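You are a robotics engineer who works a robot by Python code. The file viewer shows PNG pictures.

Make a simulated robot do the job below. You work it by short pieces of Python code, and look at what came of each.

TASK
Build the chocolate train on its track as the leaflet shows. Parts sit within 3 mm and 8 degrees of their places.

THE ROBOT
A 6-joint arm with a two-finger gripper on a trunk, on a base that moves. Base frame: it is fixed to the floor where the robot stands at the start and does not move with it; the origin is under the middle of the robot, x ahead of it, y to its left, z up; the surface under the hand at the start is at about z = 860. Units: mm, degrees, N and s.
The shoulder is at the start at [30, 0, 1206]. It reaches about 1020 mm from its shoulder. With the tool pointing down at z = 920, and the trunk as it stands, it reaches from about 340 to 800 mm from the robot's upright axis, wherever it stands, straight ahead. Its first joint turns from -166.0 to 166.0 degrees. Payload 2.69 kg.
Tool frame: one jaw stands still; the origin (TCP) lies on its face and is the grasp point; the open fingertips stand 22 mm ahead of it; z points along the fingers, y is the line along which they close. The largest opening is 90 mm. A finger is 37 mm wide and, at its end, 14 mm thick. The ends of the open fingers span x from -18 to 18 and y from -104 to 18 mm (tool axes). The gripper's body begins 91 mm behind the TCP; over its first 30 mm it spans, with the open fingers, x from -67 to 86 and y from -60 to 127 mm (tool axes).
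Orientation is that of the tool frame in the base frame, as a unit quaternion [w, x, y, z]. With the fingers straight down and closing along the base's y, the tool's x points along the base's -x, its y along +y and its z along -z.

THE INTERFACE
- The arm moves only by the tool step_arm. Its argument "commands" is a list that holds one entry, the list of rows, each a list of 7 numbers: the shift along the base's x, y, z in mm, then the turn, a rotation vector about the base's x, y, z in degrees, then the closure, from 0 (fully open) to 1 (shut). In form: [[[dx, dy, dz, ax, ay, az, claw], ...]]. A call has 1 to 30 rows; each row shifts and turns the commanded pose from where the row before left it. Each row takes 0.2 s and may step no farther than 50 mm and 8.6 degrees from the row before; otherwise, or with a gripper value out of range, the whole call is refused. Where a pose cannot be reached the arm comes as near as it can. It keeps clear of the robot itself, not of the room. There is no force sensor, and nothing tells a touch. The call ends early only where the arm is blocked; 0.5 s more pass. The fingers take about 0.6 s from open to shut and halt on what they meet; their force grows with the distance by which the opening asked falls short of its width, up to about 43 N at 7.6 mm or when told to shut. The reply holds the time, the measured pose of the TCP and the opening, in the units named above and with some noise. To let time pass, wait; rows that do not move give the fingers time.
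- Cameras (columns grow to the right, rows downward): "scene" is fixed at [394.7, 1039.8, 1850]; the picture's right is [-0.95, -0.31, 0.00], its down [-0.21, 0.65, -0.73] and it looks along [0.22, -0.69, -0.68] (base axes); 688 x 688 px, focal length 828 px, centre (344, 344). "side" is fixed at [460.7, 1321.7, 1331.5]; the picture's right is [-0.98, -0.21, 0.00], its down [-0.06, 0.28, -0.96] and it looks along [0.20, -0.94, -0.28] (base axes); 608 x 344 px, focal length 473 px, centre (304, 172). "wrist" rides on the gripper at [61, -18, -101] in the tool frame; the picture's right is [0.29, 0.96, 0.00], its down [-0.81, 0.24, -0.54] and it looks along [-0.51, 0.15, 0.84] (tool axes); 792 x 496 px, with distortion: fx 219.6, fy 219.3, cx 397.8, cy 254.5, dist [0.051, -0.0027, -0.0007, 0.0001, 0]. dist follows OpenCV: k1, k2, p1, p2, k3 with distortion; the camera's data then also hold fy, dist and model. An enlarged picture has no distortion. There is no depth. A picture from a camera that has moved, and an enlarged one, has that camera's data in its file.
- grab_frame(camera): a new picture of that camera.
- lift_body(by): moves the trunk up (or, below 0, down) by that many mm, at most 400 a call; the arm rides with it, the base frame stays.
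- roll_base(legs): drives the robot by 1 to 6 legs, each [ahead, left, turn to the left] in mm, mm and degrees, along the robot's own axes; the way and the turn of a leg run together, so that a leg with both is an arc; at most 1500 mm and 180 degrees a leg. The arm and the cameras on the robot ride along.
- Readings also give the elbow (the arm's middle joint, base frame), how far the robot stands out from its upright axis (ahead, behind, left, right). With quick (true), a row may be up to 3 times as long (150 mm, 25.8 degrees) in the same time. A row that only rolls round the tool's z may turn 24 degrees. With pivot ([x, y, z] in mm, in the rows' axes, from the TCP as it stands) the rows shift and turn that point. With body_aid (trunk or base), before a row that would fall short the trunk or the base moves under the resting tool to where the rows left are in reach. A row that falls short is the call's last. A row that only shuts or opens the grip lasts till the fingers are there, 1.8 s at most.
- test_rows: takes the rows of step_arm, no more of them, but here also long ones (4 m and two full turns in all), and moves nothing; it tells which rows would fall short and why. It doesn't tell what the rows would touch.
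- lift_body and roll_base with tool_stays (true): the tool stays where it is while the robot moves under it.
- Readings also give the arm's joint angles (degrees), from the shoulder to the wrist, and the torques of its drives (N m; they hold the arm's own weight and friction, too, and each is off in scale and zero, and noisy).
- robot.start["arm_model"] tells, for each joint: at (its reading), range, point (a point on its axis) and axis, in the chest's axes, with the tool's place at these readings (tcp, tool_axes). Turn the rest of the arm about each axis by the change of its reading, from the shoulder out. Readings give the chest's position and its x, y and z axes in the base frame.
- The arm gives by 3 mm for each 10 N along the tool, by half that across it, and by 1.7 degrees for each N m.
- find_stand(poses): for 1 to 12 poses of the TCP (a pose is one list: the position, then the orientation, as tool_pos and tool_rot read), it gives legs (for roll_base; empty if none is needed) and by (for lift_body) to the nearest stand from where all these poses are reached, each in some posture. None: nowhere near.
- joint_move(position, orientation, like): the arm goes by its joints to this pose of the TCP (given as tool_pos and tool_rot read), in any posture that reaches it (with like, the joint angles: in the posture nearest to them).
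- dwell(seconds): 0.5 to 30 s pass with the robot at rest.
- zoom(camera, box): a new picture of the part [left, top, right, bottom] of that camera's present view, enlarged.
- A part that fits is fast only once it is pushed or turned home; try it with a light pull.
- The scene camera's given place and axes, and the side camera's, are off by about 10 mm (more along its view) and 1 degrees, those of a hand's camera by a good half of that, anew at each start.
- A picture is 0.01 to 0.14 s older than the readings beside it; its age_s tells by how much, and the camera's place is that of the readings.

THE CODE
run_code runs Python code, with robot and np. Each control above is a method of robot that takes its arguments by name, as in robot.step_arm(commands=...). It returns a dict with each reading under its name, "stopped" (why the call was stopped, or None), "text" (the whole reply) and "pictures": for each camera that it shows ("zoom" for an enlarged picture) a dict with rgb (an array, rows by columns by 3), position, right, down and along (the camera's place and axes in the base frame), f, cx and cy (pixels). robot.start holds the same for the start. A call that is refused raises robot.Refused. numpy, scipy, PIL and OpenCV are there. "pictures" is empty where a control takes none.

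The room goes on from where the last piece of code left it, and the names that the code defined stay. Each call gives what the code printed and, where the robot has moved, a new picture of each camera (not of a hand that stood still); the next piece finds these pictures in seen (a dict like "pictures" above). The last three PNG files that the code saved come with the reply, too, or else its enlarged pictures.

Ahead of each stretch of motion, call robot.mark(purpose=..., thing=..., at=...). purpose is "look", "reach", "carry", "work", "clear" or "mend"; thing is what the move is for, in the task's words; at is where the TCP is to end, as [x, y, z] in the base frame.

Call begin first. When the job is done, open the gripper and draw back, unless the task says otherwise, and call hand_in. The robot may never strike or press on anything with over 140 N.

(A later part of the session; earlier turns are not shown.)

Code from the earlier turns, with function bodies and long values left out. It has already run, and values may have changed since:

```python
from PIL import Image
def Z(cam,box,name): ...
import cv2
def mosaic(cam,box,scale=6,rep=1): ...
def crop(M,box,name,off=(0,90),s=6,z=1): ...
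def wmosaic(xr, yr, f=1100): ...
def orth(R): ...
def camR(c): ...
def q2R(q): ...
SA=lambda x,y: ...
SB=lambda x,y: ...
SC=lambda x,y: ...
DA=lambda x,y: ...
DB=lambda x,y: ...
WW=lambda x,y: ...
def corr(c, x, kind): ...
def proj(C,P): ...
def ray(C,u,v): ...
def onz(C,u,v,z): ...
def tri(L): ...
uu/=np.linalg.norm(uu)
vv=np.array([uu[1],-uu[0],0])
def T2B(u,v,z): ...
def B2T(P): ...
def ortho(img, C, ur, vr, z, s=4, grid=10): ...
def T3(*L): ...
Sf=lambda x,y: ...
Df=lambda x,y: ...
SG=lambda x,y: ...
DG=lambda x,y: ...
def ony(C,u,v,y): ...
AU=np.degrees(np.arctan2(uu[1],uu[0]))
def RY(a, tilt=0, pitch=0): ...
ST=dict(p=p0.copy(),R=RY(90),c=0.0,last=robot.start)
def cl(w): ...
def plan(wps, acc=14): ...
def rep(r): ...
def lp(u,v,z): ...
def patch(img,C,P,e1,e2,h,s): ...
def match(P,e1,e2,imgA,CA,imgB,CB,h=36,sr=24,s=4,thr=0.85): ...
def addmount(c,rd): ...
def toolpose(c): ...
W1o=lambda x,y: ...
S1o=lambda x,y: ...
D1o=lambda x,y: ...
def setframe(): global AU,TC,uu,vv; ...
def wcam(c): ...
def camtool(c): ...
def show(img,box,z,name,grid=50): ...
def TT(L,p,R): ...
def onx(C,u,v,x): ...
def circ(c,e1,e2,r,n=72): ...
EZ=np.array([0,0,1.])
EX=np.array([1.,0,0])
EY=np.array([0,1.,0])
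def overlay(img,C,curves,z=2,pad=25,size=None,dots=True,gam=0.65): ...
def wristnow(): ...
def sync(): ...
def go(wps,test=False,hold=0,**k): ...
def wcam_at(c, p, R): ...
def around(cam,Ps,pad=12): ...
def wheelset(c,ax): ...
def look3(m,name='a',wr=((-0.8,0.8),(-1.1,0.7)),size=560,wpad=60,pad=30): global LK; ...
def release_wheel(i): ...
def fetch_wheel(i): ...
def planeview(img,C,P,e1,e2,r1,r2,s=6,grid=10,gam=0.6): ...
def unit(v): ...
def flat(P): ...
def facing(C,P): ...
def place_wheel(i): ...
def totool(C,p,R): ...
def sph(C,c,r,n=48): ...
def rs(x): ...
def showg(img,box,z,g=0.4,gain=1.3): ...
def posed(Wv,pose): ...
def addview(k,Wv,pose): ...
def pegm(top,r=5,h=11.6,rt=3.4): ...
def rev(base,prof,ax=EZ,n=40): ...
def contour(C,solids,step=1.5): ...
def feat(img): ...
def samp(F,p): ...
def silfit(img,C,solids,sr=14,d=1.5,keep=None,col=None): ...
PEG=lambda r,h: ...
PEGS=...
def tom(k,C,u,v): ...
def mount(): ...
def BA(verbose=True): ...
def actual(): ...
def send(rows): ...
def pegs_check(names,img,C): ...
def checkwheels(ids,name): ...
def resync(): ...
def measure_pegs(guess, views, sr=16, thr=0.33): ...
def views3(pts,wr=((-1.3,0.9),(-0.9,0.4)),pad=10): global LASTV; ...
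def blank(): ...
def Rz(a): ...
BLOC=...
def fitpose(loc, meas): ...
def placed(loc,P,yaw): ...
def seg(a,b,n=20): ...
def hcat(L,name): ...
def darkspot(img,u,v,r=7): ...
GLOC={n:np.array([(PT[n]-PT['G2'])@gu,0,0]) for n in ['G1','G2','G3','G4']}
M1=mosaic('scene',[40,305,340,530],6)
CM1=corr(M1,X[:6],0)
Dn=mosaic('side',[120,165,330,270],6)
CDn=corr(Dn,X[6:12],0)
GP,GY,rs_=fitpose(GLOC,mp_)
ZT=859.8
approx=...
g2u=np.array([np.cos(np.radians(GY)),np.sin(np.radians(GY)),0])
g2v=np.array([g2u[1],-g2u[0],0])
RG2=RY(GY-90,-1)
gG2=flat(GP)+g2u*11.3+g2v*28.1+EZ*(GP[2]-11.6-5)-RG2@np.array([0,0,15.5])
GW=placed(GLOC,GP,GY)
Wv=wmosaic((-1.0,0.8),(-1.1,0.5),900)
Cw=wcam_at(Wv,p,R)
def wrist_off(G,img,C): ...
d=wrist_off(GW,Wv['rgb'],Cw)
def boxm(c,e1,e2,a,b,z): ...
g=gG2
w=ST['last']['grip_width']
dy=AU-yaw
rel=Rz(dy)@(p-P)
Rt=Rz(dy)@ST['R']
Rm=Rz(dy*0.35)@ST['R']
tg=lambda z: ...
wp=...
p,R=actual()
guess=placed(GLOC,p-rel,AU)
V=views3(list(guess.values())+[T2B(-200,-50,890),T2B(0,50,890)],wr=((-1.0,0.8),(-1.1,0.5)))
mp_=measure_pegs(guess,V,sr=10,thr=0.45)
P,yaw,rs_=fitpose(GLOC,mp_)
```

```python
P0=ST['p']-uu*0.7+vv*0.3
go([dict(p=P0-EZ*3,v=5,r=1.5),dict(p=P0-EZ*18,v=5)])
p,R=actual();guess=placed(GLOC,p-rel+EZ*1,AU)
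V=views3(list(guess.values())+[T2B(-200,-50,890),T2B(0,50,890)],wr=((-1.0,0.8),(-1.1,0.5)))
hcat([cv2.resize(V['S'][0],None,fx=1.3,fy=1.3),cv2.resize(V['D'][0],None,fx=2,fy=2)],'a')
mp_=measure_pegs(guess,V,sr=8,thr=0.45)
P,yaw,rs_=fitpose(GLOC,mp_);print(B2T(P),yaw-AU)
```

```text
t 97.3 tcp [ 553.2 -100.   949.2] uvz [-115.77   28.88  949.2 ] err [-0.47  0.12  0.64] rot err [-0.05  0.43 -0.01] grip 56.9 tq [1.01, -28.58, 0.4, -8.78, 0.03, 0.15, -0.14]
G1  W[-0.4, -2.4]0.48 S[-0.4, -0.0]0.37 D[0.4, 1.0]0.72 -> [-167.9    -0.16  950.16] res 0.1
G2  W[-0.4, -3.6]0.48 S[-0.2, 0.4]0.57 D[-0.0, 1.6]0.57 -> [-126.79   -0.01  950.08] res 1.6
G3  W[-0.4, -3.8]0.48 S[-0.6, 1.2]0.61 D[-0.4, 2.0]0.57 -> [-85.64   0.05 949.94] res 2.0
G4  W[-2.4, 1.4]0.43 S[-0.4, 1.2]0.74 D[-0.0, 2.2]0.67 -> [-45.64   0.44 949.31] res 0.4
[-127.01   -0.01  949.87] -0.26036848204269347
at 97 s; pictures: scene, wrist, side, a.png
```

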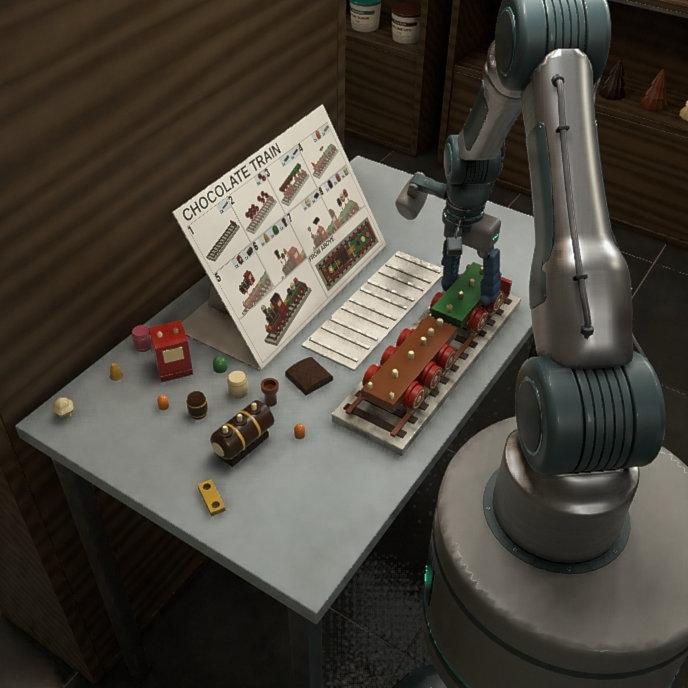

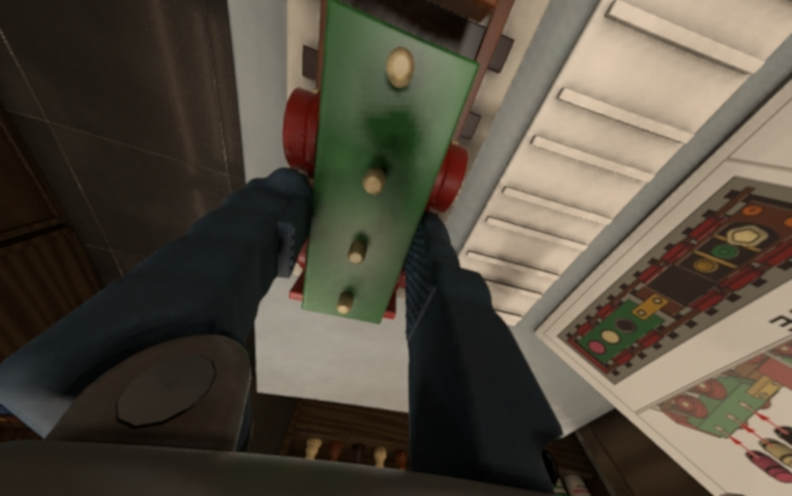

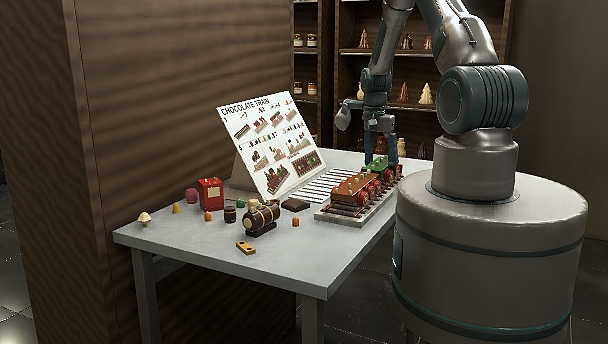

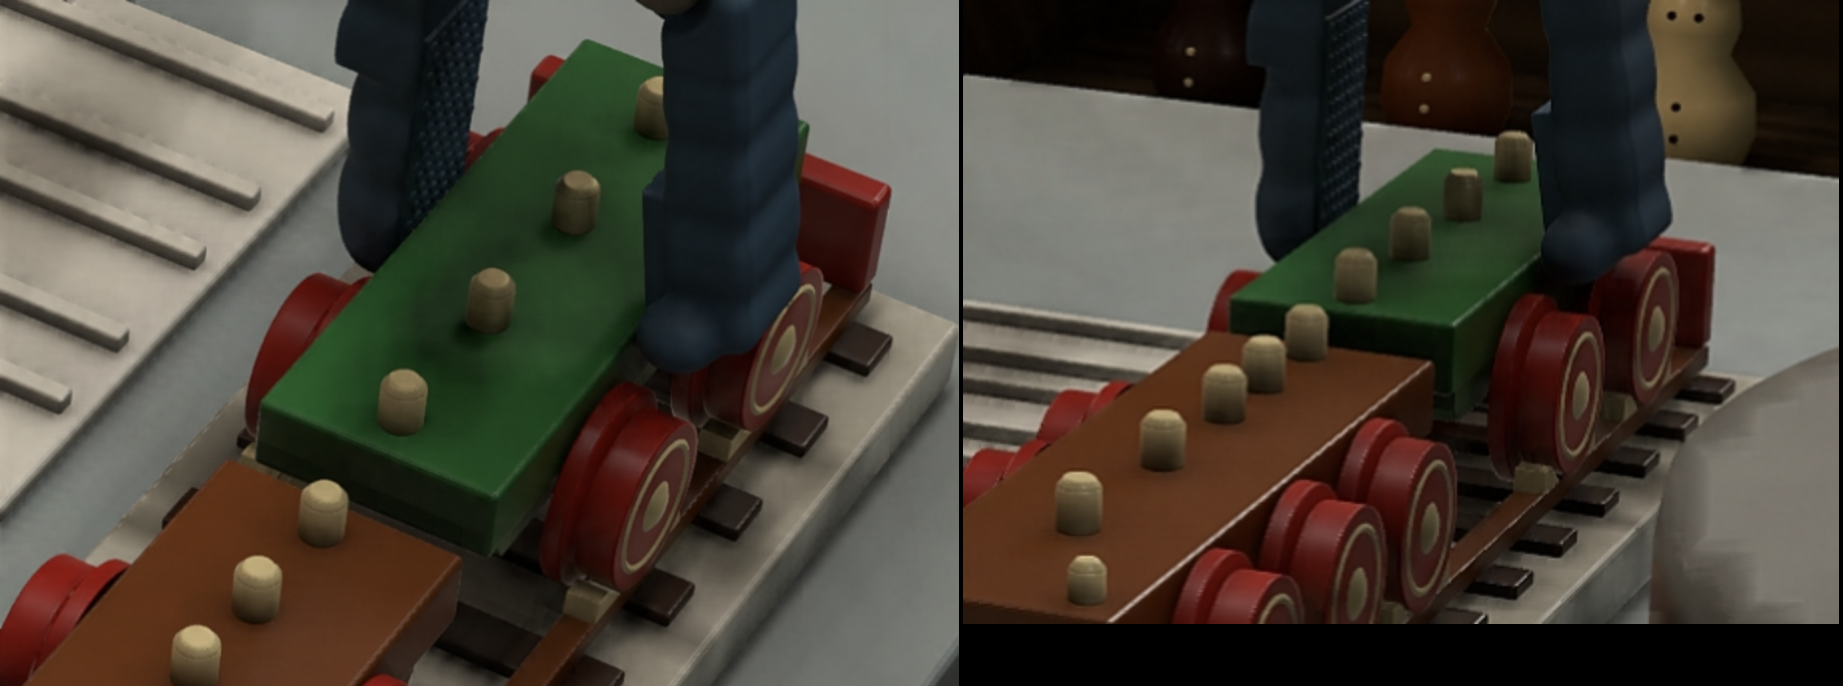

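```python
p,R=LASTV[2]
Dj,CDj=around('side',[p+R@np.array(x) for x in [(20,30,30),(-20,30,30),(20,-100,30),(-20,-100,30),(0,30,-90),(0,-90,-90)]],4)
a=planeview(Dj,CDj,p+R[:,0]*13,-R[:,1],-R[:,2],(-30,100),(-30,60),s=7,grid=10,gam=0.45)
Image.fromarray(a).save('a.png')
PROF={'lamp':[(8.3,0),(8.3,16.3),(5.7,21.5),(2.0,25.2)],'dome':[(11.7,0),(11.7,14),(9.8,20),(5.5,24),(0.5,25.3)],'bell':[(11.2,0),(8.4,5.5),(7.6,13),(6.2,20),(2.6,27)],
'chim':[(9.7,0),(9.7,25),(14.3,33),(14.3,42.3)],'barrel':[(13.3,0),(15.6,8),(15.9,19.5),(15.6,31),(13.3,39)],'smoke':[(8.5,0),(8.5,11),(13.5,13),(15,21),(10.5,27),(9.5,32),(4.5,37.5)]}
KIND={'lampA':'lamp','lampB':'lamp','dome':'dome','bell':'bell','chim':'chim','smoke':'smoke','dark':'barrel','white':'barrel','pink':'barrel'}
POS={};L=[]
for n,(u,v) in approx.items():
    P=T2B(u,v,ZT);pr=PROF[KIND[n]]
    for it in range(2):
        o=[];txt=''
        for k,(img,C) in {'S':(M1['rgb'],CM1),'D':(Dn['rgb'],CDn)}.items():
            ref=P+EZ*15;s_,sc=silfit(img,C,rev(P,pr),sr=14 if it==0 else 3);o.append((C,*(proj(C,ref)+s_)));txt+=f' {k}{np.round(s_,1).tolist()}{sc:.2f}'
        Q=tri(o)-EZ*15;P=onz(*o[0],ZT+15)-EZ*15
    POS[n]=P;print(n,B2T(P),'tri',B2T(Q),txt)
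    L.append(overlay(M1['rgb'],CM1,[contour_ for contour_ in [circ(P+EZ*h,EX,EY,r,24) for r,h in pr]],size=260,pad=10))
hcat(L,'b')
```

```text
lampA [338.46 308.04 859.8 ] tri [337.74 308.81 858.68]  S[-0.2, -0.0]0.55 D[-0.2, 1.6]0.50
lampB [265.63  90.49 859.8 ] tri [264.93  90.96 858.81]  S[-0.2, -0.2]0.52 D[-0.2, 1.4]0.54
dome [219.93 288.14 859.8 ] tri [218.98 289.02 858.53]  S[-0.0, -0.2]0.54 D[-0.2, 1.6]0.60
bell [330.45 421.33 859.8 ] tri [329.96 421.85 859.09]  S[-0.0, -0.0]0.73 D[0.2, 1.0]0.63
chim [234.6  170.31 859.8 ] tri [233.75 170.93 858.66]  S[-0.0, -0.0]0.56 D[-0.0, 1.6]0.36
smoke [439.33 424.45 859.8 ] tri [438.81 425.39 858.76]  S[-0.0, -0.2]0.30 D[-0.6, 1.4]0.45
dark [319.18 251.3  859.8 ] tri [318.21 252.39 858.26]  S[-0.0, 0.2]0.52 D[-0.6, 2.2]0.61
white [247.52 226.55 859.8 ] tri [246.13 227.85 857.86]  S[-0.0, -0.0]0.43 D[-0.6, 2.6]0.45
pink [252.73 432.52 859.8 ] tri [251.97 433.36 858.76]  S[-0.0, 0.2]0.50 D[-0.0, 1.4]0.66
at 97 s; pictures: a.png, b.png
```

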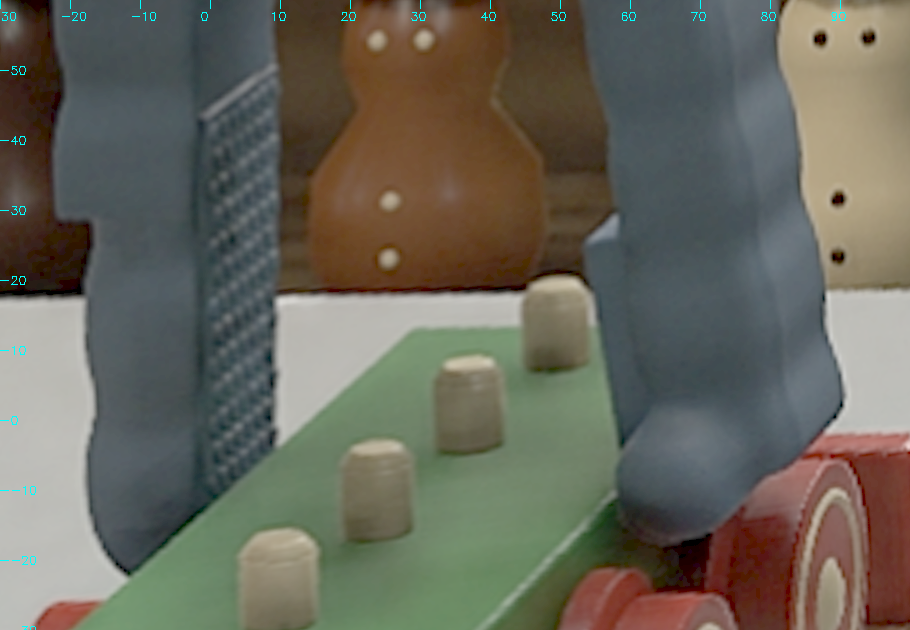

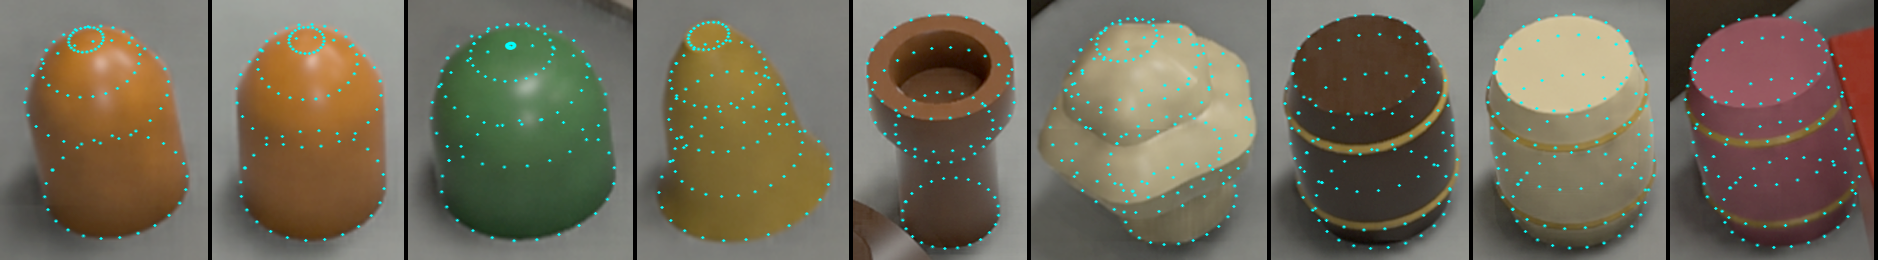

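```python
ZT=858.7
for n in POS:
    P=POS[n];POS[n]=onz(CM1,*proj(CM1,P+EZ*15),ZT+15)-EZ*15
print({n:B2T(P)[:2] for n,P in POS.items()})
go([dict(p=ST['p']-EZ*2.7,v=3)])
robot.mark(purpose='clear',thing='green wagon chassis',at=(ST['p']+EZ*60).tolist())
send([[0,0,0,0,0,0,cl(66)]]*2)
AL=AU-90;yl=RY(AL)[:,1]
gL=flat(POS['lampB'])+yl*8.3+EZ*(ZT+22.3+0.9)
robot.mark(purpose='reach',thing='lamp 1',at=gL.tolist())
P0=ST['p']
go([dict(p=P0+EZ*3+vv*1.5,v=5,r=1.5),dict(p=P0+vv*1.5+EZ*50,r=25),dict(p=gL+yl*4+EZ*115,R=RY(AL),c=cl(27),r=45),dict(p=gL+yl*4+EZ*34,v=25)])
def partfit(P,prof,V,sr=14,keys=None):
    o=[];txt=''
    for k,(img,C) in V.items():
        if keys and k not in keys: continue
        ref=P+EZ*prof[-1][1]*0.5;s_,sc=silfit(img,C,rev(P,prof),sr=sr);q=proj(C,ref)+s_;o.append((k,C,q,sc));txt+=f' {k}{np.round(s_,1).tolist()}{sc:.2f} d={(onz(C,*q,ref[2])-ref)[:2]@np.c_[uu,vv][:2]}'
    print(txt);return {k:(onz(C,*q,ref[2])-ref,sc) for k,C,q,sc in o}
def ringm(P,prof): return [circ(P+EZ*h,EX,EY,r,24) for r,h in prof]
p,R=actual();print('off',B2T(p)-B2T(gL+yl*4+EZ*34))
V=views3([POS['lampB'],p],wr=((-0.8,0.6),(-0.9,0.5)));d=partfit(POS['lampB'],PROF['lamp'],V,keys='W')
guess=placed(GLOC,T2B(-127,0,945),AU);V2=dict(S=around('scene',list(guess.values())),D=around('side',list(guess.values())));mp_=measure_pegs(guess,V2,sr=8,thr=0.45)
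hcat([overlay(*V['W'],ringm(POS['lampB'],PROF['lamp']),size=500,pad=150),V2['D'][0]],'a')
```

```text
{'lampA': array([337.78, 308.87]), 'lampB': array([264.87,  91.08]), 'dome': array([219.12, 288.94]), 'bell': array([329.76, 422.29]), 'chim': array([233.8 , 170.99]), 'smoke': array([438.76, 425.4 ]), 'dark': array([318.48, 252.06]), 'white': array([246.73, 227.28]), 'pink': array([251.95, 433.49])}
t 97.9 tcp [551.8 -99.2 947.5] uvz [-115.37   27.32  947.5 ] err [-1.87  0.92  1.64] rot err [-0.    0.18 -0.01] grip 56.9 tq [2.55, -27.35, 0.47, -8.31, -0.03, -0.02, -0.26]
t 98.7 tcp [551.4 -99.5 947.6] uvz [-115.77   27.02  947.6 ] err [-2.27  0.62  1.74] rot err [ 0.07  0.09 -0.01] grip 66.1 tq [1.93, -26.79, 0.33, -8.39, 0.01, -0.16, -0.17]
t 102.6 tcp [725.6 248.6 915.5] uvz [266.04 102.78 915.5 ] err [-0.26  1.29 -0.4 ] rot err [ 0.11  0.23 -0.07] grip 27.1 tq [1.3, -24.3, 0.64, -5.17, 0.05, 0.16, -0.15]
off [ 1.23  0.22 -0.24]
 W[-2.0, -4.6]0.38 d=[ 0.71 -0.56]
G1  S[-2.6, 5.0]0.05 D[1.4, 1.0]0.50
G2  S[1.8, 2.0]0.18 D[1.6, 0.6]0.62
G3  S[3.2, 1.2]0.65 D[1.8, 0.4]0.63 -> [-86.21  -0.91 944.85] res 0.1
G4  S[3.6, 0.8]0.65 D[2.0, 0.4]0.65 -> [-45.37  -0.88 944.78] res 0.1
at 103 s; pictures: scene, wrist, side, a.png
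```

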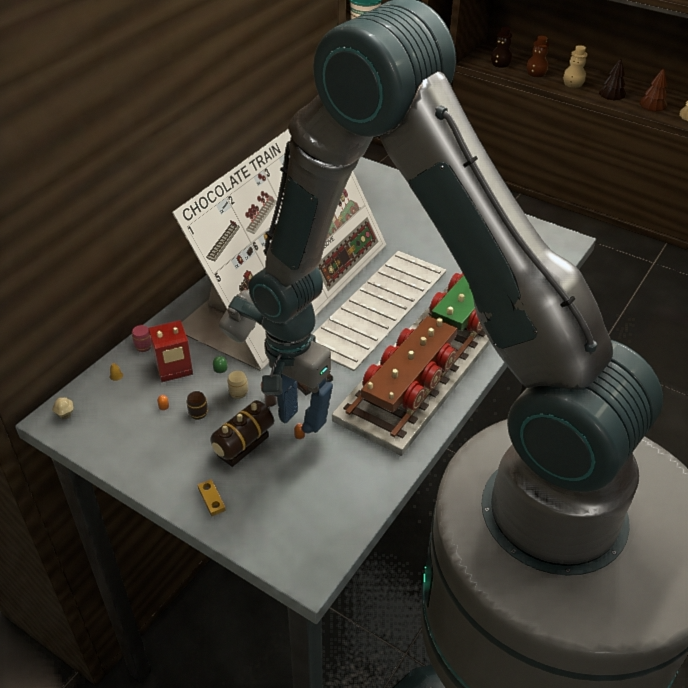

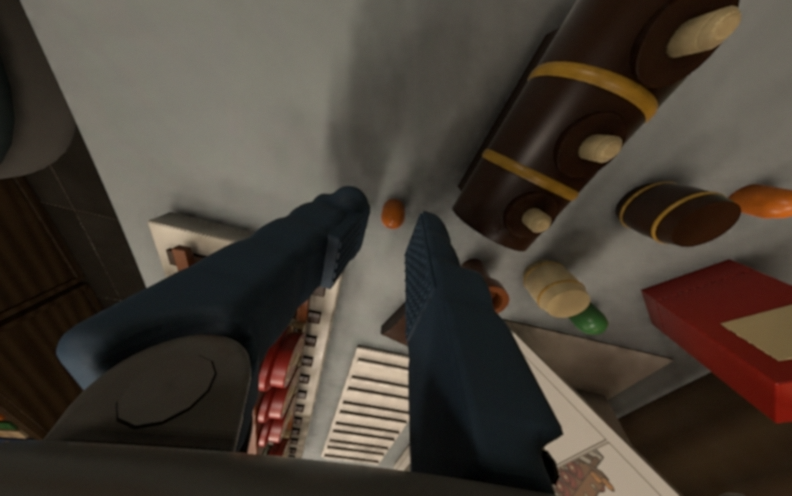

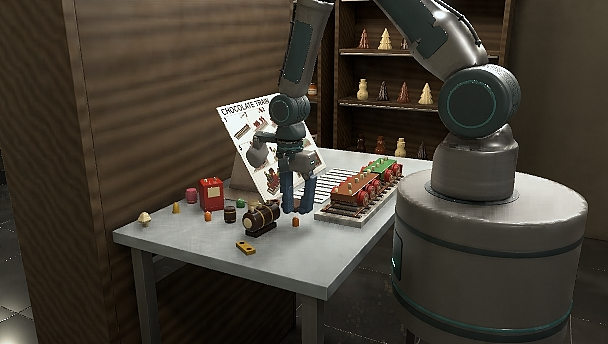

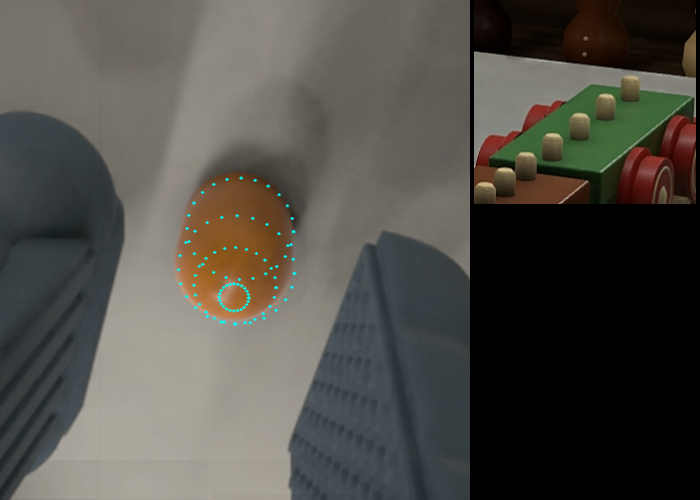

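```python
def pick(g,y,w_open,w_ask,gap=3.0,e=np.zeros(3),lift=18,down=10):
    g=g-e
    go([dict(p=g+y*(gap+0.4)+EZ*down,v=14,r=3),dict(p=g+y*gap,v=6,r=1.2),dict(p=g+y*0.5,v=3)])
    r=send([[0,0,0,0,0,0,cl(w_ask)]]*2);pg=actual();w=r['grip_width']
    return w,pg
e=(p-ST['p'])*0.5-d['W'][0]*0.5
gL=gL-uu*4
w,pg=pick(gL,yl,27,12.5,e=e)
assert 14<w<18
robot.mark(purpose='carry',thing='lamp 1',at=T2B(173.5,27,957).tolist())
go([dict(p=ST['p']+EZ*16,v=8)])
def inhand(prof,guess_tool,wr=((-0.6,0.5),(-0.7,0.5)),sr=16,keep=None):
    # base of a held round part in the tool frame, from the wrist picture (its height in the tool is taken as given)
    Wv=wmosaic(*wr,900);C=camtool(Wv);P=np.array(guess_tool,float);up=np.array([0,0,-1.])
    for it in range(2):
        ref=P+up*prof[-1][1]*0.6;s_,sc=silfit(Wv['rgb'],C,rev(P,prof,up),sr=sr if it==0 else 3,keep=keep);P=P+onz(C,*(proj(C,ref)+s_),ref[2])-ref
    return P,sc,overlay(Wv['rgb'],C,[circ(P+up*h,EX,EY,r,24) for r,h in prof],size=420,pad=60)
HP,sc,im=inhand(PROF['lamp'],pg[1].T@(POS['lampB']-pg[0]));print('in hand',HP,sc,'expected',pg[1].T@(POS['lampB']-pg[0]))
p,R=actual();Pw=p+R@HP;S,CS=around('scene',[Pw,Pw+EZ*30],8);D,CD=around('side',[Pw,Pw+EZ*30],6)
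hcat([im,overlay(S,CS,ringm(Pw,PROF['lamp']),size=420,pad=40),overlay(D,CD,ringm(Pw,PROF['lamp']),size=420,pad=30)],'a')
```

```text
t 103.8 tcp [721.7 245.6 883.3] uvz [262.12  99.81 883.3 ] err [0.72 1.37 1.28] rot err [ 0.11  0.23 -0.07] grip 27.1 tq [2.18, -24.84, 0.63, -3.83, 0.03, 0.01, -0.25]
t 104.8 tcp [721.3 245.4 883.4] uvz [261.82  99.48 883.4 ] err [0.32 1.17 1.38] rot err [ 0.11  0.23 -0.07] grip 15.2 tq [1.74, -24.26, 0.38, -4.35, 0.06, 0.04, -0.17]
t 105.7 tcp [720.7 242.8 897.3] uvz [259.15  99.59 897.3 ] err [-0.28 -1.43 -0.72] rot err [ 0.11  0.23 -0.07] grip 15.2 tq [1.85, -23.48, 0.71, -4.88, 0.12, 0.12, -0.2]
in hand [ 3.16 -8.57 25.02] 0.2857569 expected [ 2.91 -7.4  25.02]
at 106 s; pictures: scene, wrist, side, a.png
```

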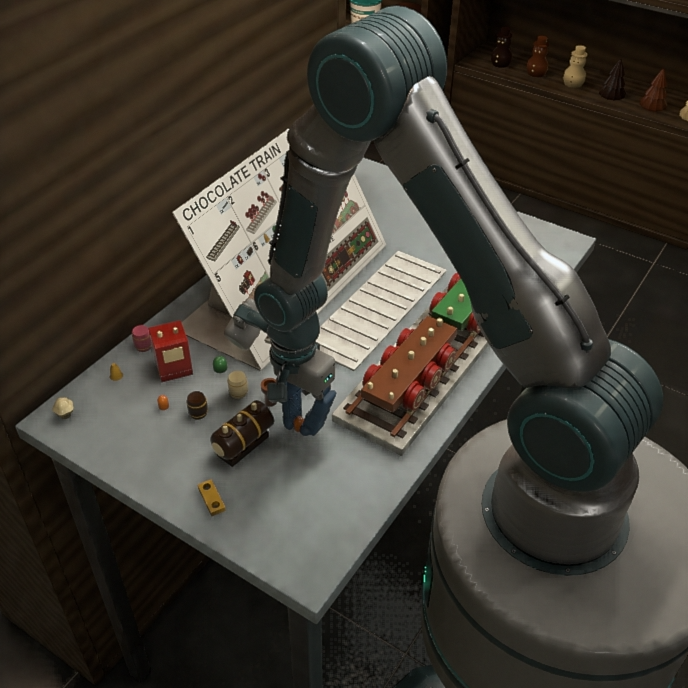

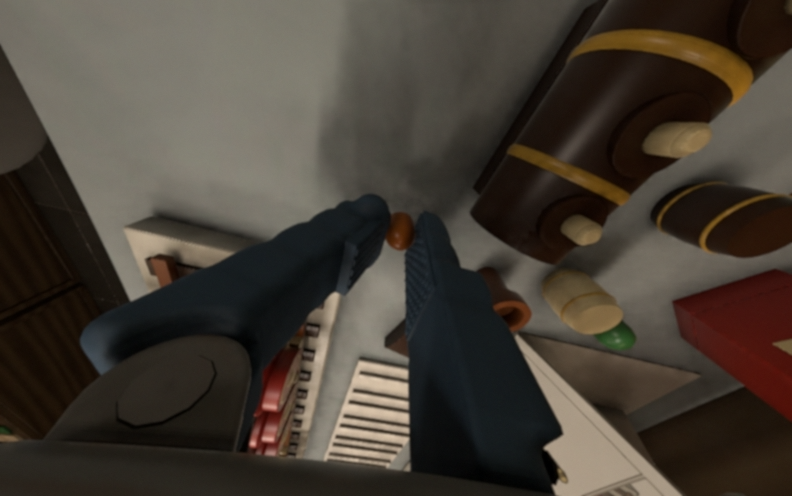

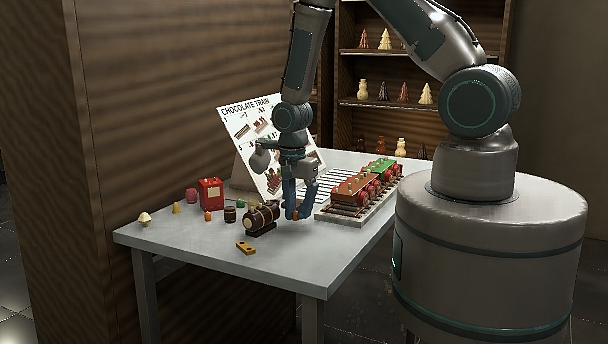

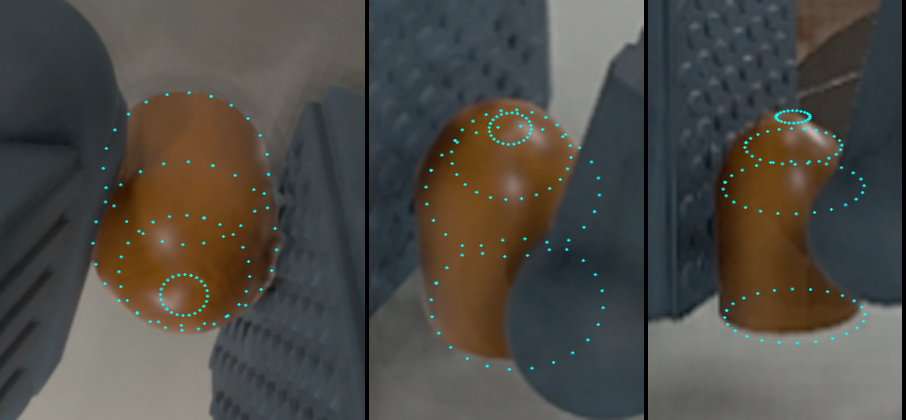

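```python
guess=placed(BLOC,T2B(85.4,-0.4,945),AU);V2=dict(S=around('scene',list(guess.values())),D=around('side',list(guess.values())));mp_=measure_pegs(guess,V2,sr=6,thr=0.45)
BP,BY,rs_=fitpose(BLOC,mp_);print(B2T(BP),BY-AU)
TR=placed(BLOC,BP,BY);TR.update(placed(GLOC,T2B(-127.3,-0.9,944.8),AU))
HP=np.array([3.6,-8.6,24.0])
def hover_measure(prof,HP,target,pegs,wr=((-1.1,1.1),(-1.0,0.7)),name='a',keepS=None):
    p,R=actual();Pw=p+R@HP;V=views3([Pw+EZ*prof[-1][1],target-EZ*12],wr=wr,pad=9)
    d=wrist_off({n:TR[n] for n in pegs},*V['W']);Pa=Pw-(d if d is not None else 0)
    o=[];ref=Pw+EZ*prof[-1][1]*0.4
    for k in 'SD':
        s_,sc=silfit(*V[k],rev(Pw,prof),sr=9);o.append((V[k][1],*(proj(V[k][1],ref)+s_)));print(k,s_,round(float(sc),2),end='; ')
    Pf=Pw+tri(o)-ref;T=np.c_[uu,vv,EZ]
    print('\npart-target: reading',(Pw-target)@T,'wrist',(Pa-target)@T,'fixed',(Pf-target)@T)
    m=ringm(Pf,prof)[:2]+[circ(target,EX,EY,2.4,12),np.linspace(target,flat(target)+EZ*Pf[2],6)]
    hcat([overlay(*V['W'],ringm(Pw,prof)+[circ(TR[n],EX,EY,3,12) for n in pegs],size=450,pad=50),overlay(*V['S'],m,size=450,pad=45),overlay(*V['D'],m,size=450,pad=30)],name)
    return Pw,Pa,Pf
Rl=RY(AL);tg=TR['B6']-Rl@HP
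go([dict(p=flat(ST['p'])+EZ*(tg[2]+28),r=28,v=28),dict(p=tg+EZ*28,R=Rl,r=14,v=28),dict(p=tg+EZ*6,v=10)],acc=9)
Pw,Pa,Pf=hover_measure(PROF['lamp'],HP,TR['B6'],['B7','B5','B4'])
```

```text
B1  S[1.0, -1.4]0.62 D[0.2, 0.2]0.68 -> [ -9.6   -0.13 944.56] res 0.1
B2  S[0.8, -0.4]0.54 D[0.2, 0.2]0.63 -> [ 20.03  -0.35 944.75] res 0.1
B3  S[0.4, -0.0]0.53 D[0.2, -0.0]0.60 -> [ 46.42  -0.48 944.99] res 0.0
B4  S[-0.0, -0.0]0.54 D[-0.2, 0.2]0.57 -> [ 85.26  -0.29 944.84] res 0.1
B5  S[-0.2, -0.0]0.55 D[-0.2, 0.4]0.55 -> [135.15  -0.23 944.73] res 0.0
B6  S[-0.4, 0.6]0.64 D[-0.0, 0.2]0.61 -> [177.47  18.69 942.2 ] res 0.1
B7  S[-1.2, 0.6]0.58 D[-0.8, 0.4]0.59 -> [177.53 -19.31 942.05] res 0.1
[ 85.17  -0.3  944.82] 0.007701129581633381
t 108.6 tcp [628.1 178.7 973.1] uvz [172.81  27.28 973.1 ] err [-0.31 -0.54  1.08] rot err [ 0.11  0.23 -0.07] grip 15.2 tq [1.42, -20.52, 0.77, -5.35, 0.06, 0.12, -0.14]
B7 [0.41 1.51 0.  ] 0.33
B5 [-0.81 -2.91  0.  ] 0.29
B4 [0.14 1.8  0.  ] 0.37
S [ 2.  -4.2] 0.41; D [ 1.6 -2.6] 0.49; 
part-target: reading [ 0.44 -0.83  7.01] wrist [ 0.44 -0.83  7.01] fixed [-0.25 -1.11  8.03]
at 109 s; pictures: scene, wrist, side, a.png
```

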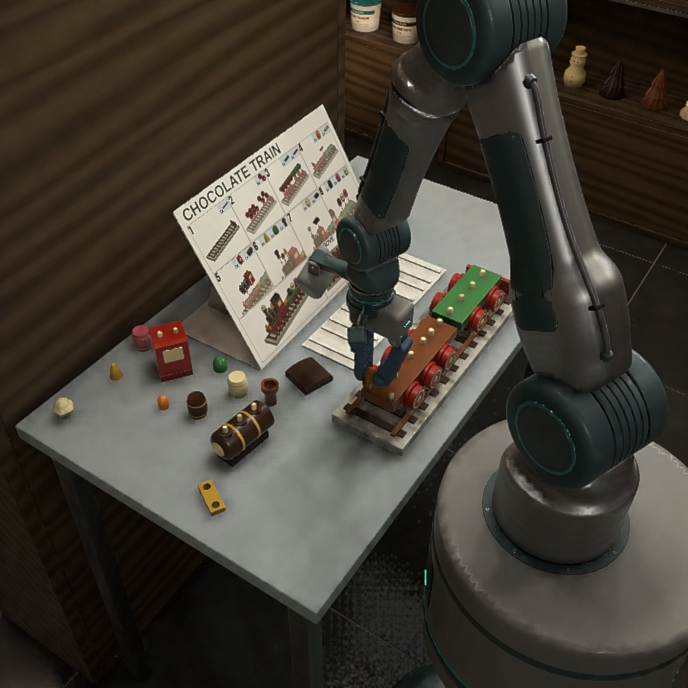

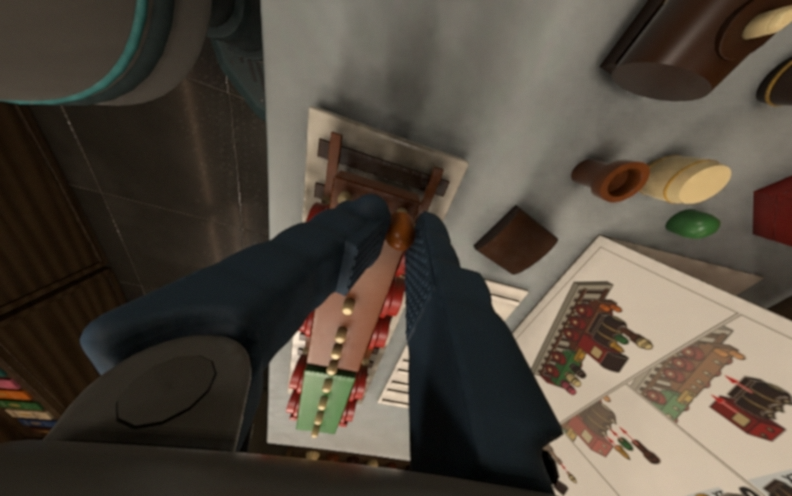

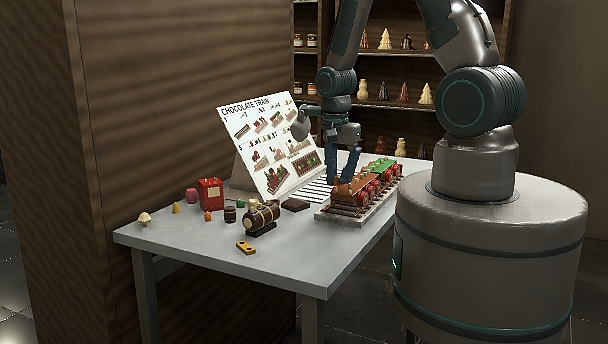

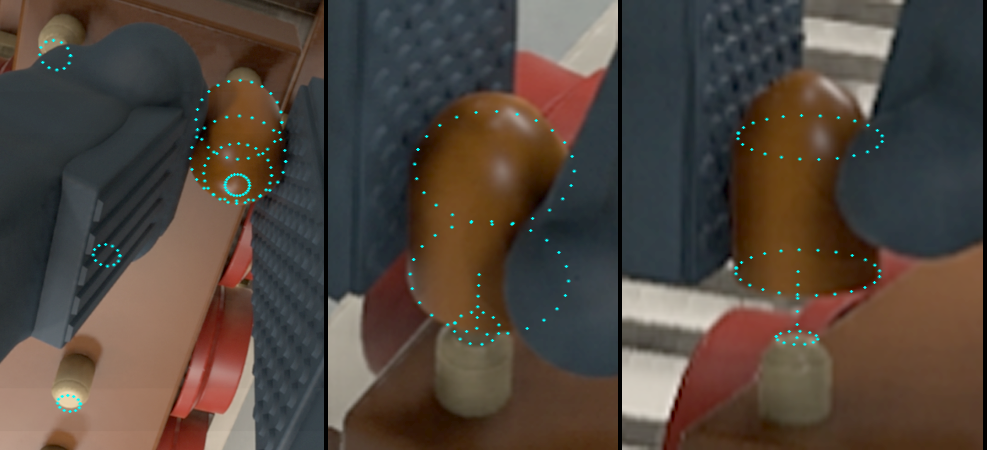

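```python
def lower(dxy,gap,depth):
    P0=ST['p']+dxy
    go([dict(p=P0-EZ*max(gap-3,1),v=5,r=1.5),dict(p=P0-EZ*(gap+depth),v=4)])
def seat_measure(prof,HP,seat,name='a'):
    p,R=actual();Pw=p+R@HP;S=around('scene',[seat,seat+EZ*prof[-1][1]],9);D=around('side',[seat,seat+EZ*prof[-1][1]],7);o=[];ref=Pw+EZ*prof[-1][1]*0.4
    for img,C in(S,D):
        s_,sc=silfit(img,C,rev(Pw,prof),sr=9);o.append((C,*(proj(C,ref)+s_)));print(s_,round(float(sc),2),end='; ')
    Pf=Pw+tri(o)-ref;T=np.c_[uu,vv,EZ];print('part-seat: reading',(Pw-seat)@T,'fixed',(Pf-seat)@T)
    hcat([overlay(*S,ringm(seat,prof),size=400,pad=45),overlay(*D,ringm(seat,prof),size=400,pad=30)],name);return Pf
lower(vv*0.9,8.0,8.6)
seat_measure(PROF['lamp'],HP,TR['B6']-EZ*8.8)
```

```text
t 109.9 tcp [628.4 179.3 955.9] uvz [173.47  27.41 955.9 ] err [-0.88  0.29  0.48] rot err [ 0.11  0.23 -0.07] grip 15.2 tq [2.57, -20.4, 0.72, -3.98, 0.08, 0.1, -0.18]
[ 1.  -3.4] 0.45; [0.4 1.8] 0.38; part-seat: reading [ 1.    0.16 -0.71] fixed [-1.68  1.29 -2.47]
at 110 s; pictures: scene, wrist, side, a.png
```

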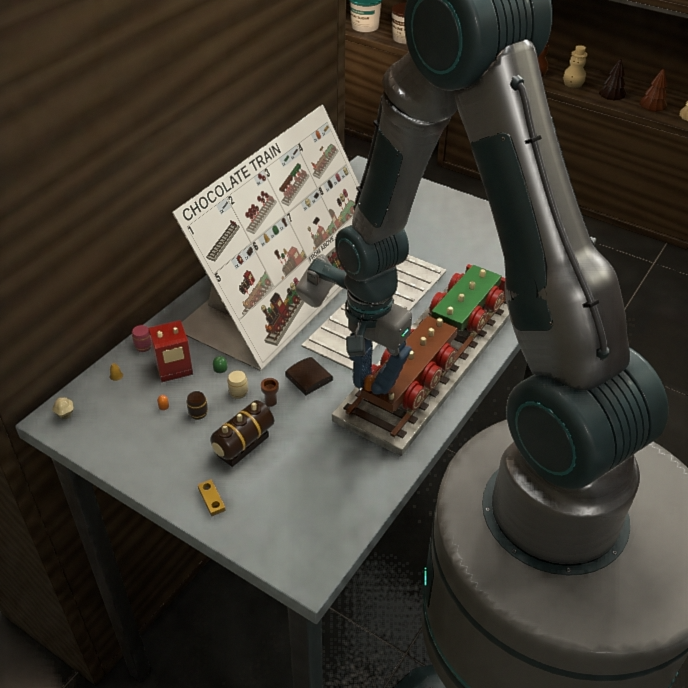

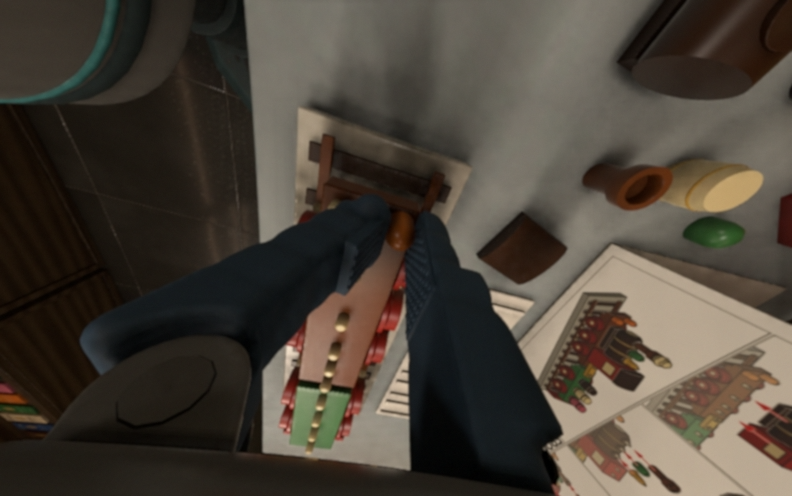

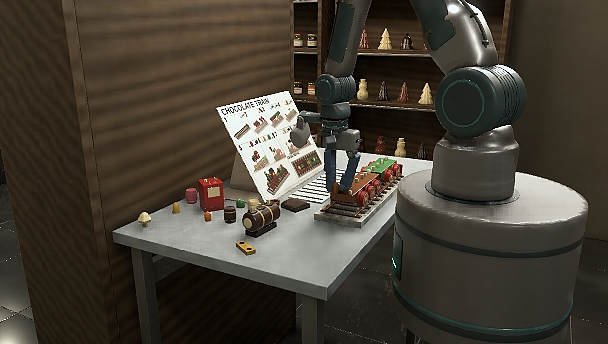

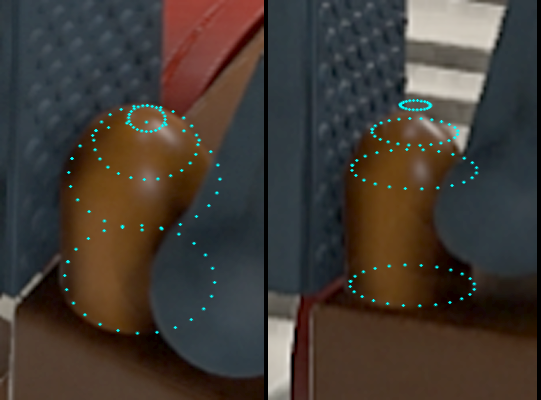

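```python
def train_check(names,sr=9):
    G={n:TR[n] for n in names};P=list(G.values());V2=dict(S=around('scene',P+[P[0]-EZ*40]),D=around('side',P+[P[0]-EZ*40]));m=measure_pegs(G,V2,sr=sr,thr=0.42)
    print({n:((m[n]-TR[n])@np.c_[uu,vv,EZ]).round(1).tolist() for n in m});return V2,m
V2,m=train_check(['B7','B1','B2','B3','B4','B5'],sr=22)
hcat([V2['S'][0],cv2.resize(V2['D'][0],None,fx=2,fy=2)],'a')
```

```text
B7  S[-2.0, 1.4]0.78 D[-1.4, 0.6]0.55 -> [177.66 -19.15 941.87] res 0.3
B1  S[1.6, -1.6]0.63 D[0.6, -0.0]0.68 -> [ -9.89  -0.18 944.49] res 0.0
B2  S[1.0, -0.2]0.55 D[21.8, -16.0]0.67 -> [ 33.43 -11.03 958.39] res 15.3
B3  S[0.6, 0.2]0.54 D[20.4, -15.2]0.63 -> [ 58.36 -10.31 957.55] res 14.3
B4  S[0.2, 0.6]0.36 D[-0.0, -0.0]0.58
B5  S[7.0, -4.2]0.17 D[-0.0, -6.6]0.27
{'B7': [0.6, 0.3, -0.1], 'B1': [-1.2, 0.1, -0.3], 'B2': [13.1, -10.7, 13.6], 'B3': [12.1, -10.0, 12.7]}
at 110 s; pictures: a.png
```

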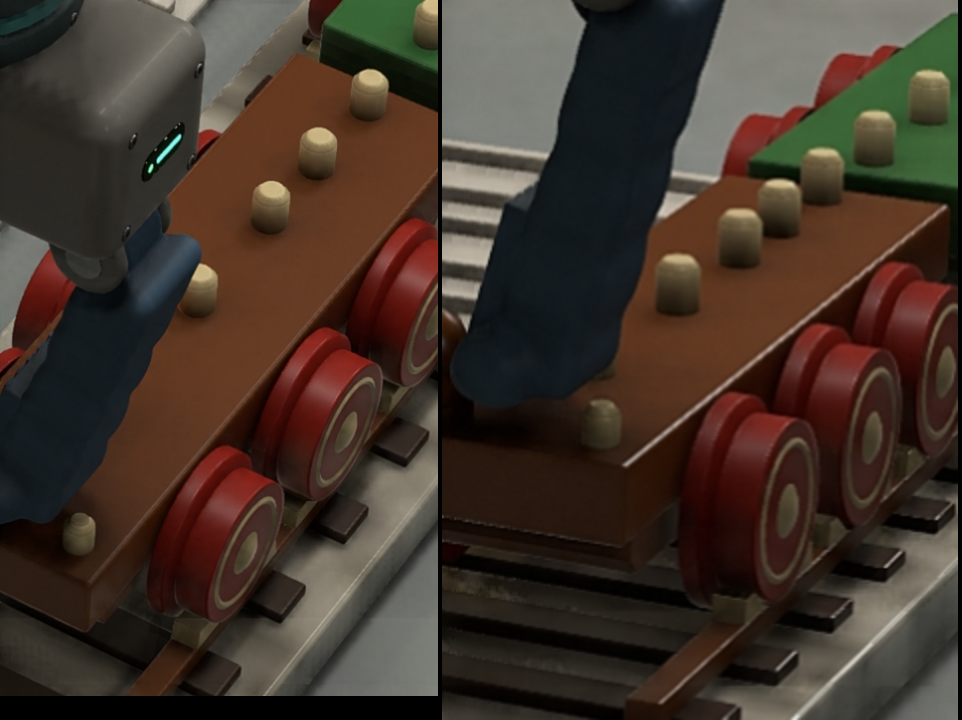

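```python
TR['B1']=T2B(-9.7,-0.15,944.7)
def release(w,y,thing,up=45,back=1.8):
    robot.mark(purpose='clear',thing=thing,at=(ST['p']+EZ*up).tolist())
    send([[0,0,0,0,0,0,cl(w)]]*2);P0=ST['p']
    return [dict(p=P0+EZ*2+y*back,v=3,r=1),dict(p=P0+y*back+EZ*30,v=16,r=0),dict(p=P0+y*back+EZ*up,r=max(up-32,1))]
wp=release(25,vv,'lamp 1',up=60)
Ra=RY(65);ya=Ra[:,1];gL=flat(POS['lampA'])+ya*8.3+EZ*(ZT+22.3+1.5)
robot.mark(purpose='reach',thing='lamp 2',at=gL.tolist())
go(wp+[dict(p=gL+ya*3.5+EZ*125,R=Ra,r=45),dict(p=gL+ya*3.5+EZ*34,v=25)])
p,R=actual();print('off',B2T(p)-B2T(gL+ya*3.5+EZ*34))
PROF['lamp']=[(8.3,0),(8.3,16.0),(6.0,21.0),(2.0,24.6)]
V=views3([POS['lampA'],p],wr=((-0.9,0.6),(-0.9,0.7)));d=partfit(POS['lampA'],PROF['lamp'],V,keys='W')
seat=TR['B6']-EZ*8.8;V2=dict(S=around('scene',[seat,seat+EZ*25]),D=around('side',[seat,seat+EZ*25]));partfit(seat,PROF['lamp'],V2,sr=8)
hcat([overlay(*V['W'],ringm(POS['lampA'],PROF['lamp']),size=500,pad=300),overlay(*V2['S'],ringm(seat,PROF['lamp']),size=400,pad=45),overlay(*V2['D'],ringm(seat,PROF['lamp']),size=400,pad=45)],'a')
```

```text
t 111.4 tcp [628.1 179.7 955.5] uvz [173.78  27.02 955.5 ] err [-1.18  0.69  0.08] rot err [ 0.13  0.39 -0.17] grip 25.3 tq [2.32, -20.42, 0.55, -4.46, 0.13, 0.09, -0.24]
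t 115.7 tcp [948.5 273.9 915.7] uvz [349.48 311.02 915.7 ] err [ 0.19  0.03 -0.8 ] rot err [ 0.14  0.09 -0.07] grip 25.3 tq [1.35, -31.78, 0.72, -8.47, 0.1, 0.02, -0.16]
off [ 0.17 -0.29 -0.49]
 W[1.6, -9.6]0.25 d=[ 0.07 -1.77]
 S[1.2, 1.8]0.52 d=[ 0.37 -0.59] D[0.8, 1.6]0.54 d=[ 1.8  -1.15]
at 116 s; pictures: scene, wrist, side, a.png
```

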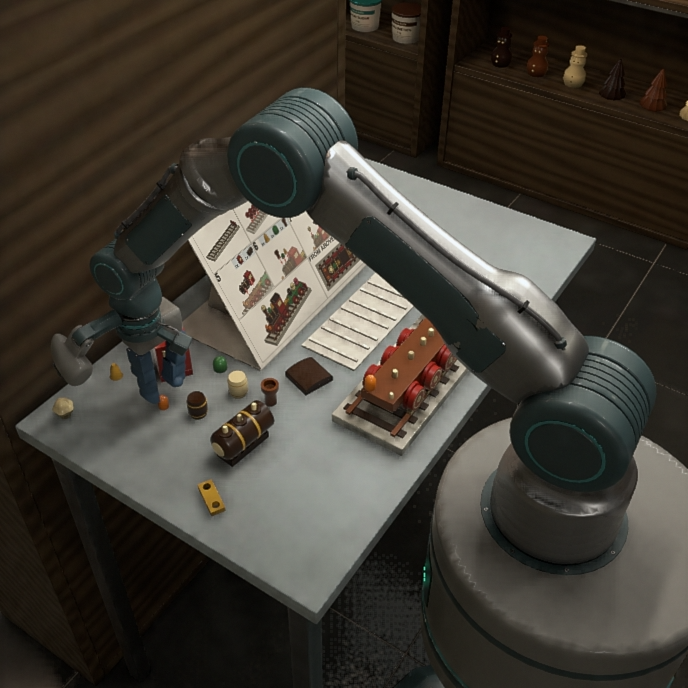

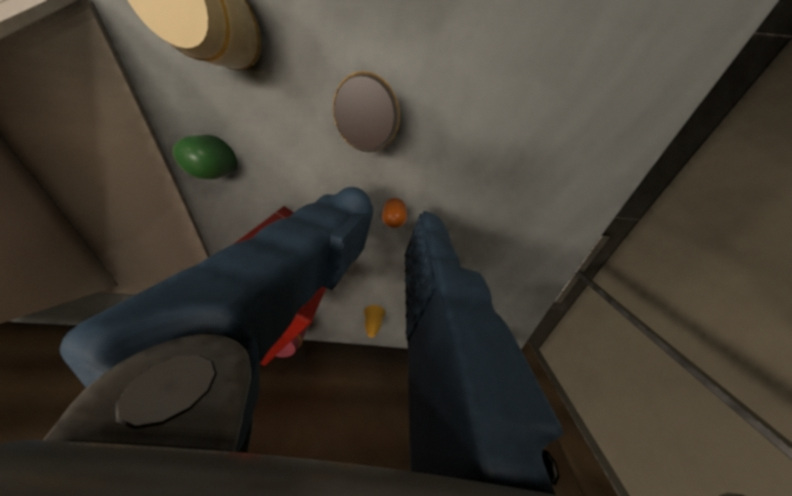

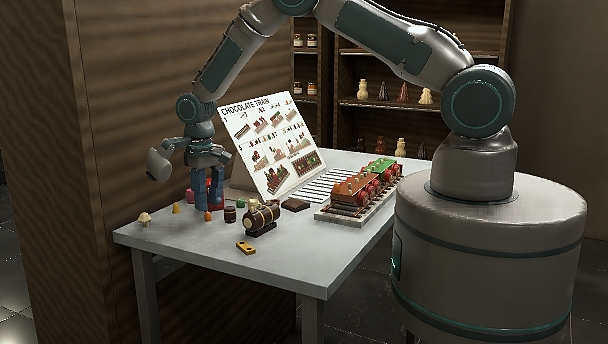

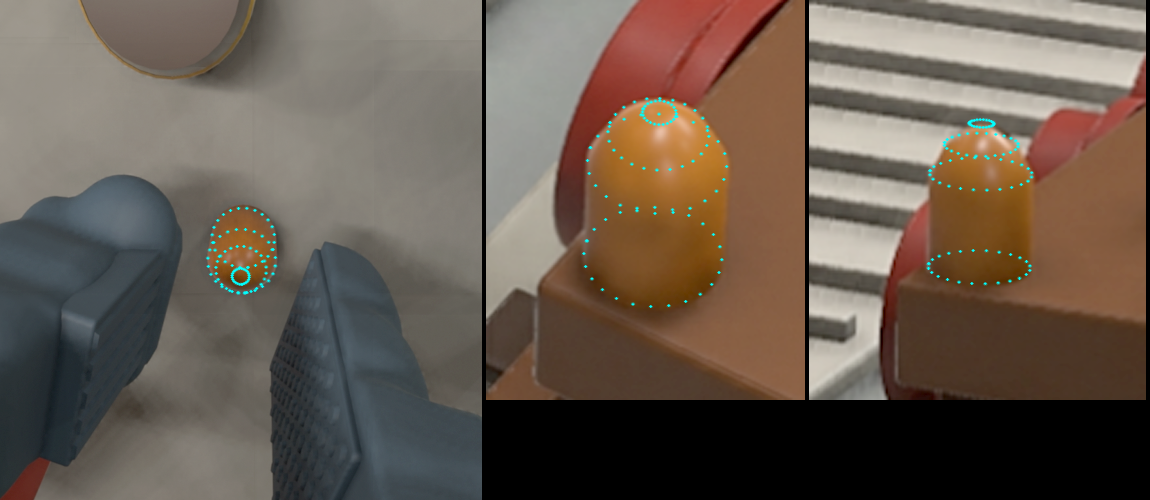

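```python
def feat(img):
    f=cv2.GaussianBlur(img.astype(np.float32),(0,0),0.8)+18;l=np.log(f);m=l.mean(2,keepdims=True)
    return np.concatenate([(l-m)*1.2,m*0.8],2)
def silfit(img,C,solids,sr=14,d=1.5,keep=None,col=None):
    c,nr,inn=contour(C,solids)
    if keep is not None: k=keep(c,nr);c=c[k];nr=nr[k]
    l,t=np.maximum(c.min(0)-sr-12,0).astype(int);r,b=(c.max(0)+sr+12).astype(int);F=feat(img[t:b,l:r]);c0=c-[l,t]
    oc=np.median(samp(F,inn-[l,t]),0) if col is None else col
    def sc(S):
        p=c0[None]+S[:,None];a=samp(F,p-nr*d);b_=samp(F,p+nr*d);a2=samp(F,p-nr*(d+2))
        w=np.exp(-(np.linalg.norm(a2[...,:3]-oc[:3],axis=2)/0.7)**2)
        return (np.tanh(np.linalg.norm(a-b_,axis=2)/0.45)*w).mean(1)
    g=np.arange(-sr,sr+0.1,1.);S=np.stack(np.meshgrid(g,g),-1).reshape(-1,2);v=sc(S);s0=S[v.argmax()]
    g=np.arange(-1,1.01,0.2);S=s0+np.stack(np.meshgrid(g,g),-1).reshape(-1,2);v=sc(S)
    return S[v.argmax()],v.max()
d=partfit(POS['lampA'],PROF['lamp'],V,keys='W')
w,pg=pick(gL,ya,25,12.5,gap=3.0,e=np.array([0,0,-0.3]))
assert 14<w<18
robot.mark(purpose='carry',thing='lamp 2',at=T2B(186,-19,957).tolist())
go([dict(p=ST['p']+EZ*14,v=8)])
ex_=pg[1].T@(POS['lampA']-pg[0]);HP,sc,im=inhand(PROF['lamp'],ex_);print('in hand',HP,sc,'expected',ex_)
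assert 14<ST['last']['grip_width']<18 and np.linalg.norm(HP-ex_)<3
Rl=RY(65);tg=TR['B7']-Rl@HP
go([dict(p=flat(ST['p'])+EZ*(tg[2]+32),r=28,v=28),dict(p=tg+EZ*32,R=Rl,r=14,v=32),dict(p=tg+EZ*7,v=10)],acc=9)
def wrist_off(G,img,C,thr=0.42):
    o=[]
    for n,top in G.items():
        q=proj(C,top)
        if not(40<q[0]<img.shape[1]-40 and 40<q[1]<img.shape[0]-40): continue
        s_,v=silfit(img,C,rev(top,PEGS[n]),sr=12);d=onz(C,*(q+s_),top[2])-top;print(n,d[:2]@np.c_[uu,vv][:2],round(float(v),2),end='; ')
        if v>thr: o.append(d)
    return np.mean(o,0) if o else None
Pw,Pa,Pf=hover_measure(PROF['lamp'],HP,TR['B7'],['B5','B4','B3'],wr=((-1.3,0.6),(-1.0,0.7)))
```

```text
W[0.2, -5.0]0.54 d=[-0.07 -0.91]
t 117.2 tcp [947.  270.8 883.1] uvz [346.1  310.39 883.1 ] err [-0.05 -0.35  0.3 ] rot err [ 0.14  0.09 -0.07] grip 25.3 tq [1.07, -31.81, 0.5, -8.34, 0.03, 0.13, -0.13]
t 118.2 tcp [946.8 271.1 883.1] uvz [346.33 310.12 883.1 ] err [-0.25 -0.05  0.3 ] rot err [-0.2   0.16 -0.07] grip 15.3 tq [1.23, -32.01, 0.58, -8.15, 0.08, 0.02, -0.19]
t 119.3 tcp [946.9 269.4 896.3] uvz [344.72 310.66 896.3 ] err [-0.15 -1.75 -0.5 ] rot err [-0.22  0.05 -0.07] grip 15.3 tq [1.86, -31.57, 0.52, -8.16, 0.19, 0.15, -0.17]
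in hand [ 0.33 -8.7  23.66] 0.2927514 expected [-0.53 -8.58 23.66]
t 123.8 tcp [587.7 203.2 972.9] uvz [185.73 -18.17 972.9 ] err [-0.43  0.26  0.22] rot err [-0.22  0.05 -0.07] grip 15.3 tq [1.39, -17.59, 0.62, -4.14, 0.18, 0.09, -0.21]
B5 [-0.19  2.09] 0.06; B4 [-0.21 -0.82] 0.59; B3 [-0.36 -0.85] 0.58; S [-9.4 -5.4] 0.22; D [-0.   8.2] 0.42; 
part-target: reading [-0.35 -0.45  7.41] wrist [-0.06  0.38  7.41] fixed [-5.52  3.23  2.07]
at 124 s; pictures: scene, wrist, side, a.png
```

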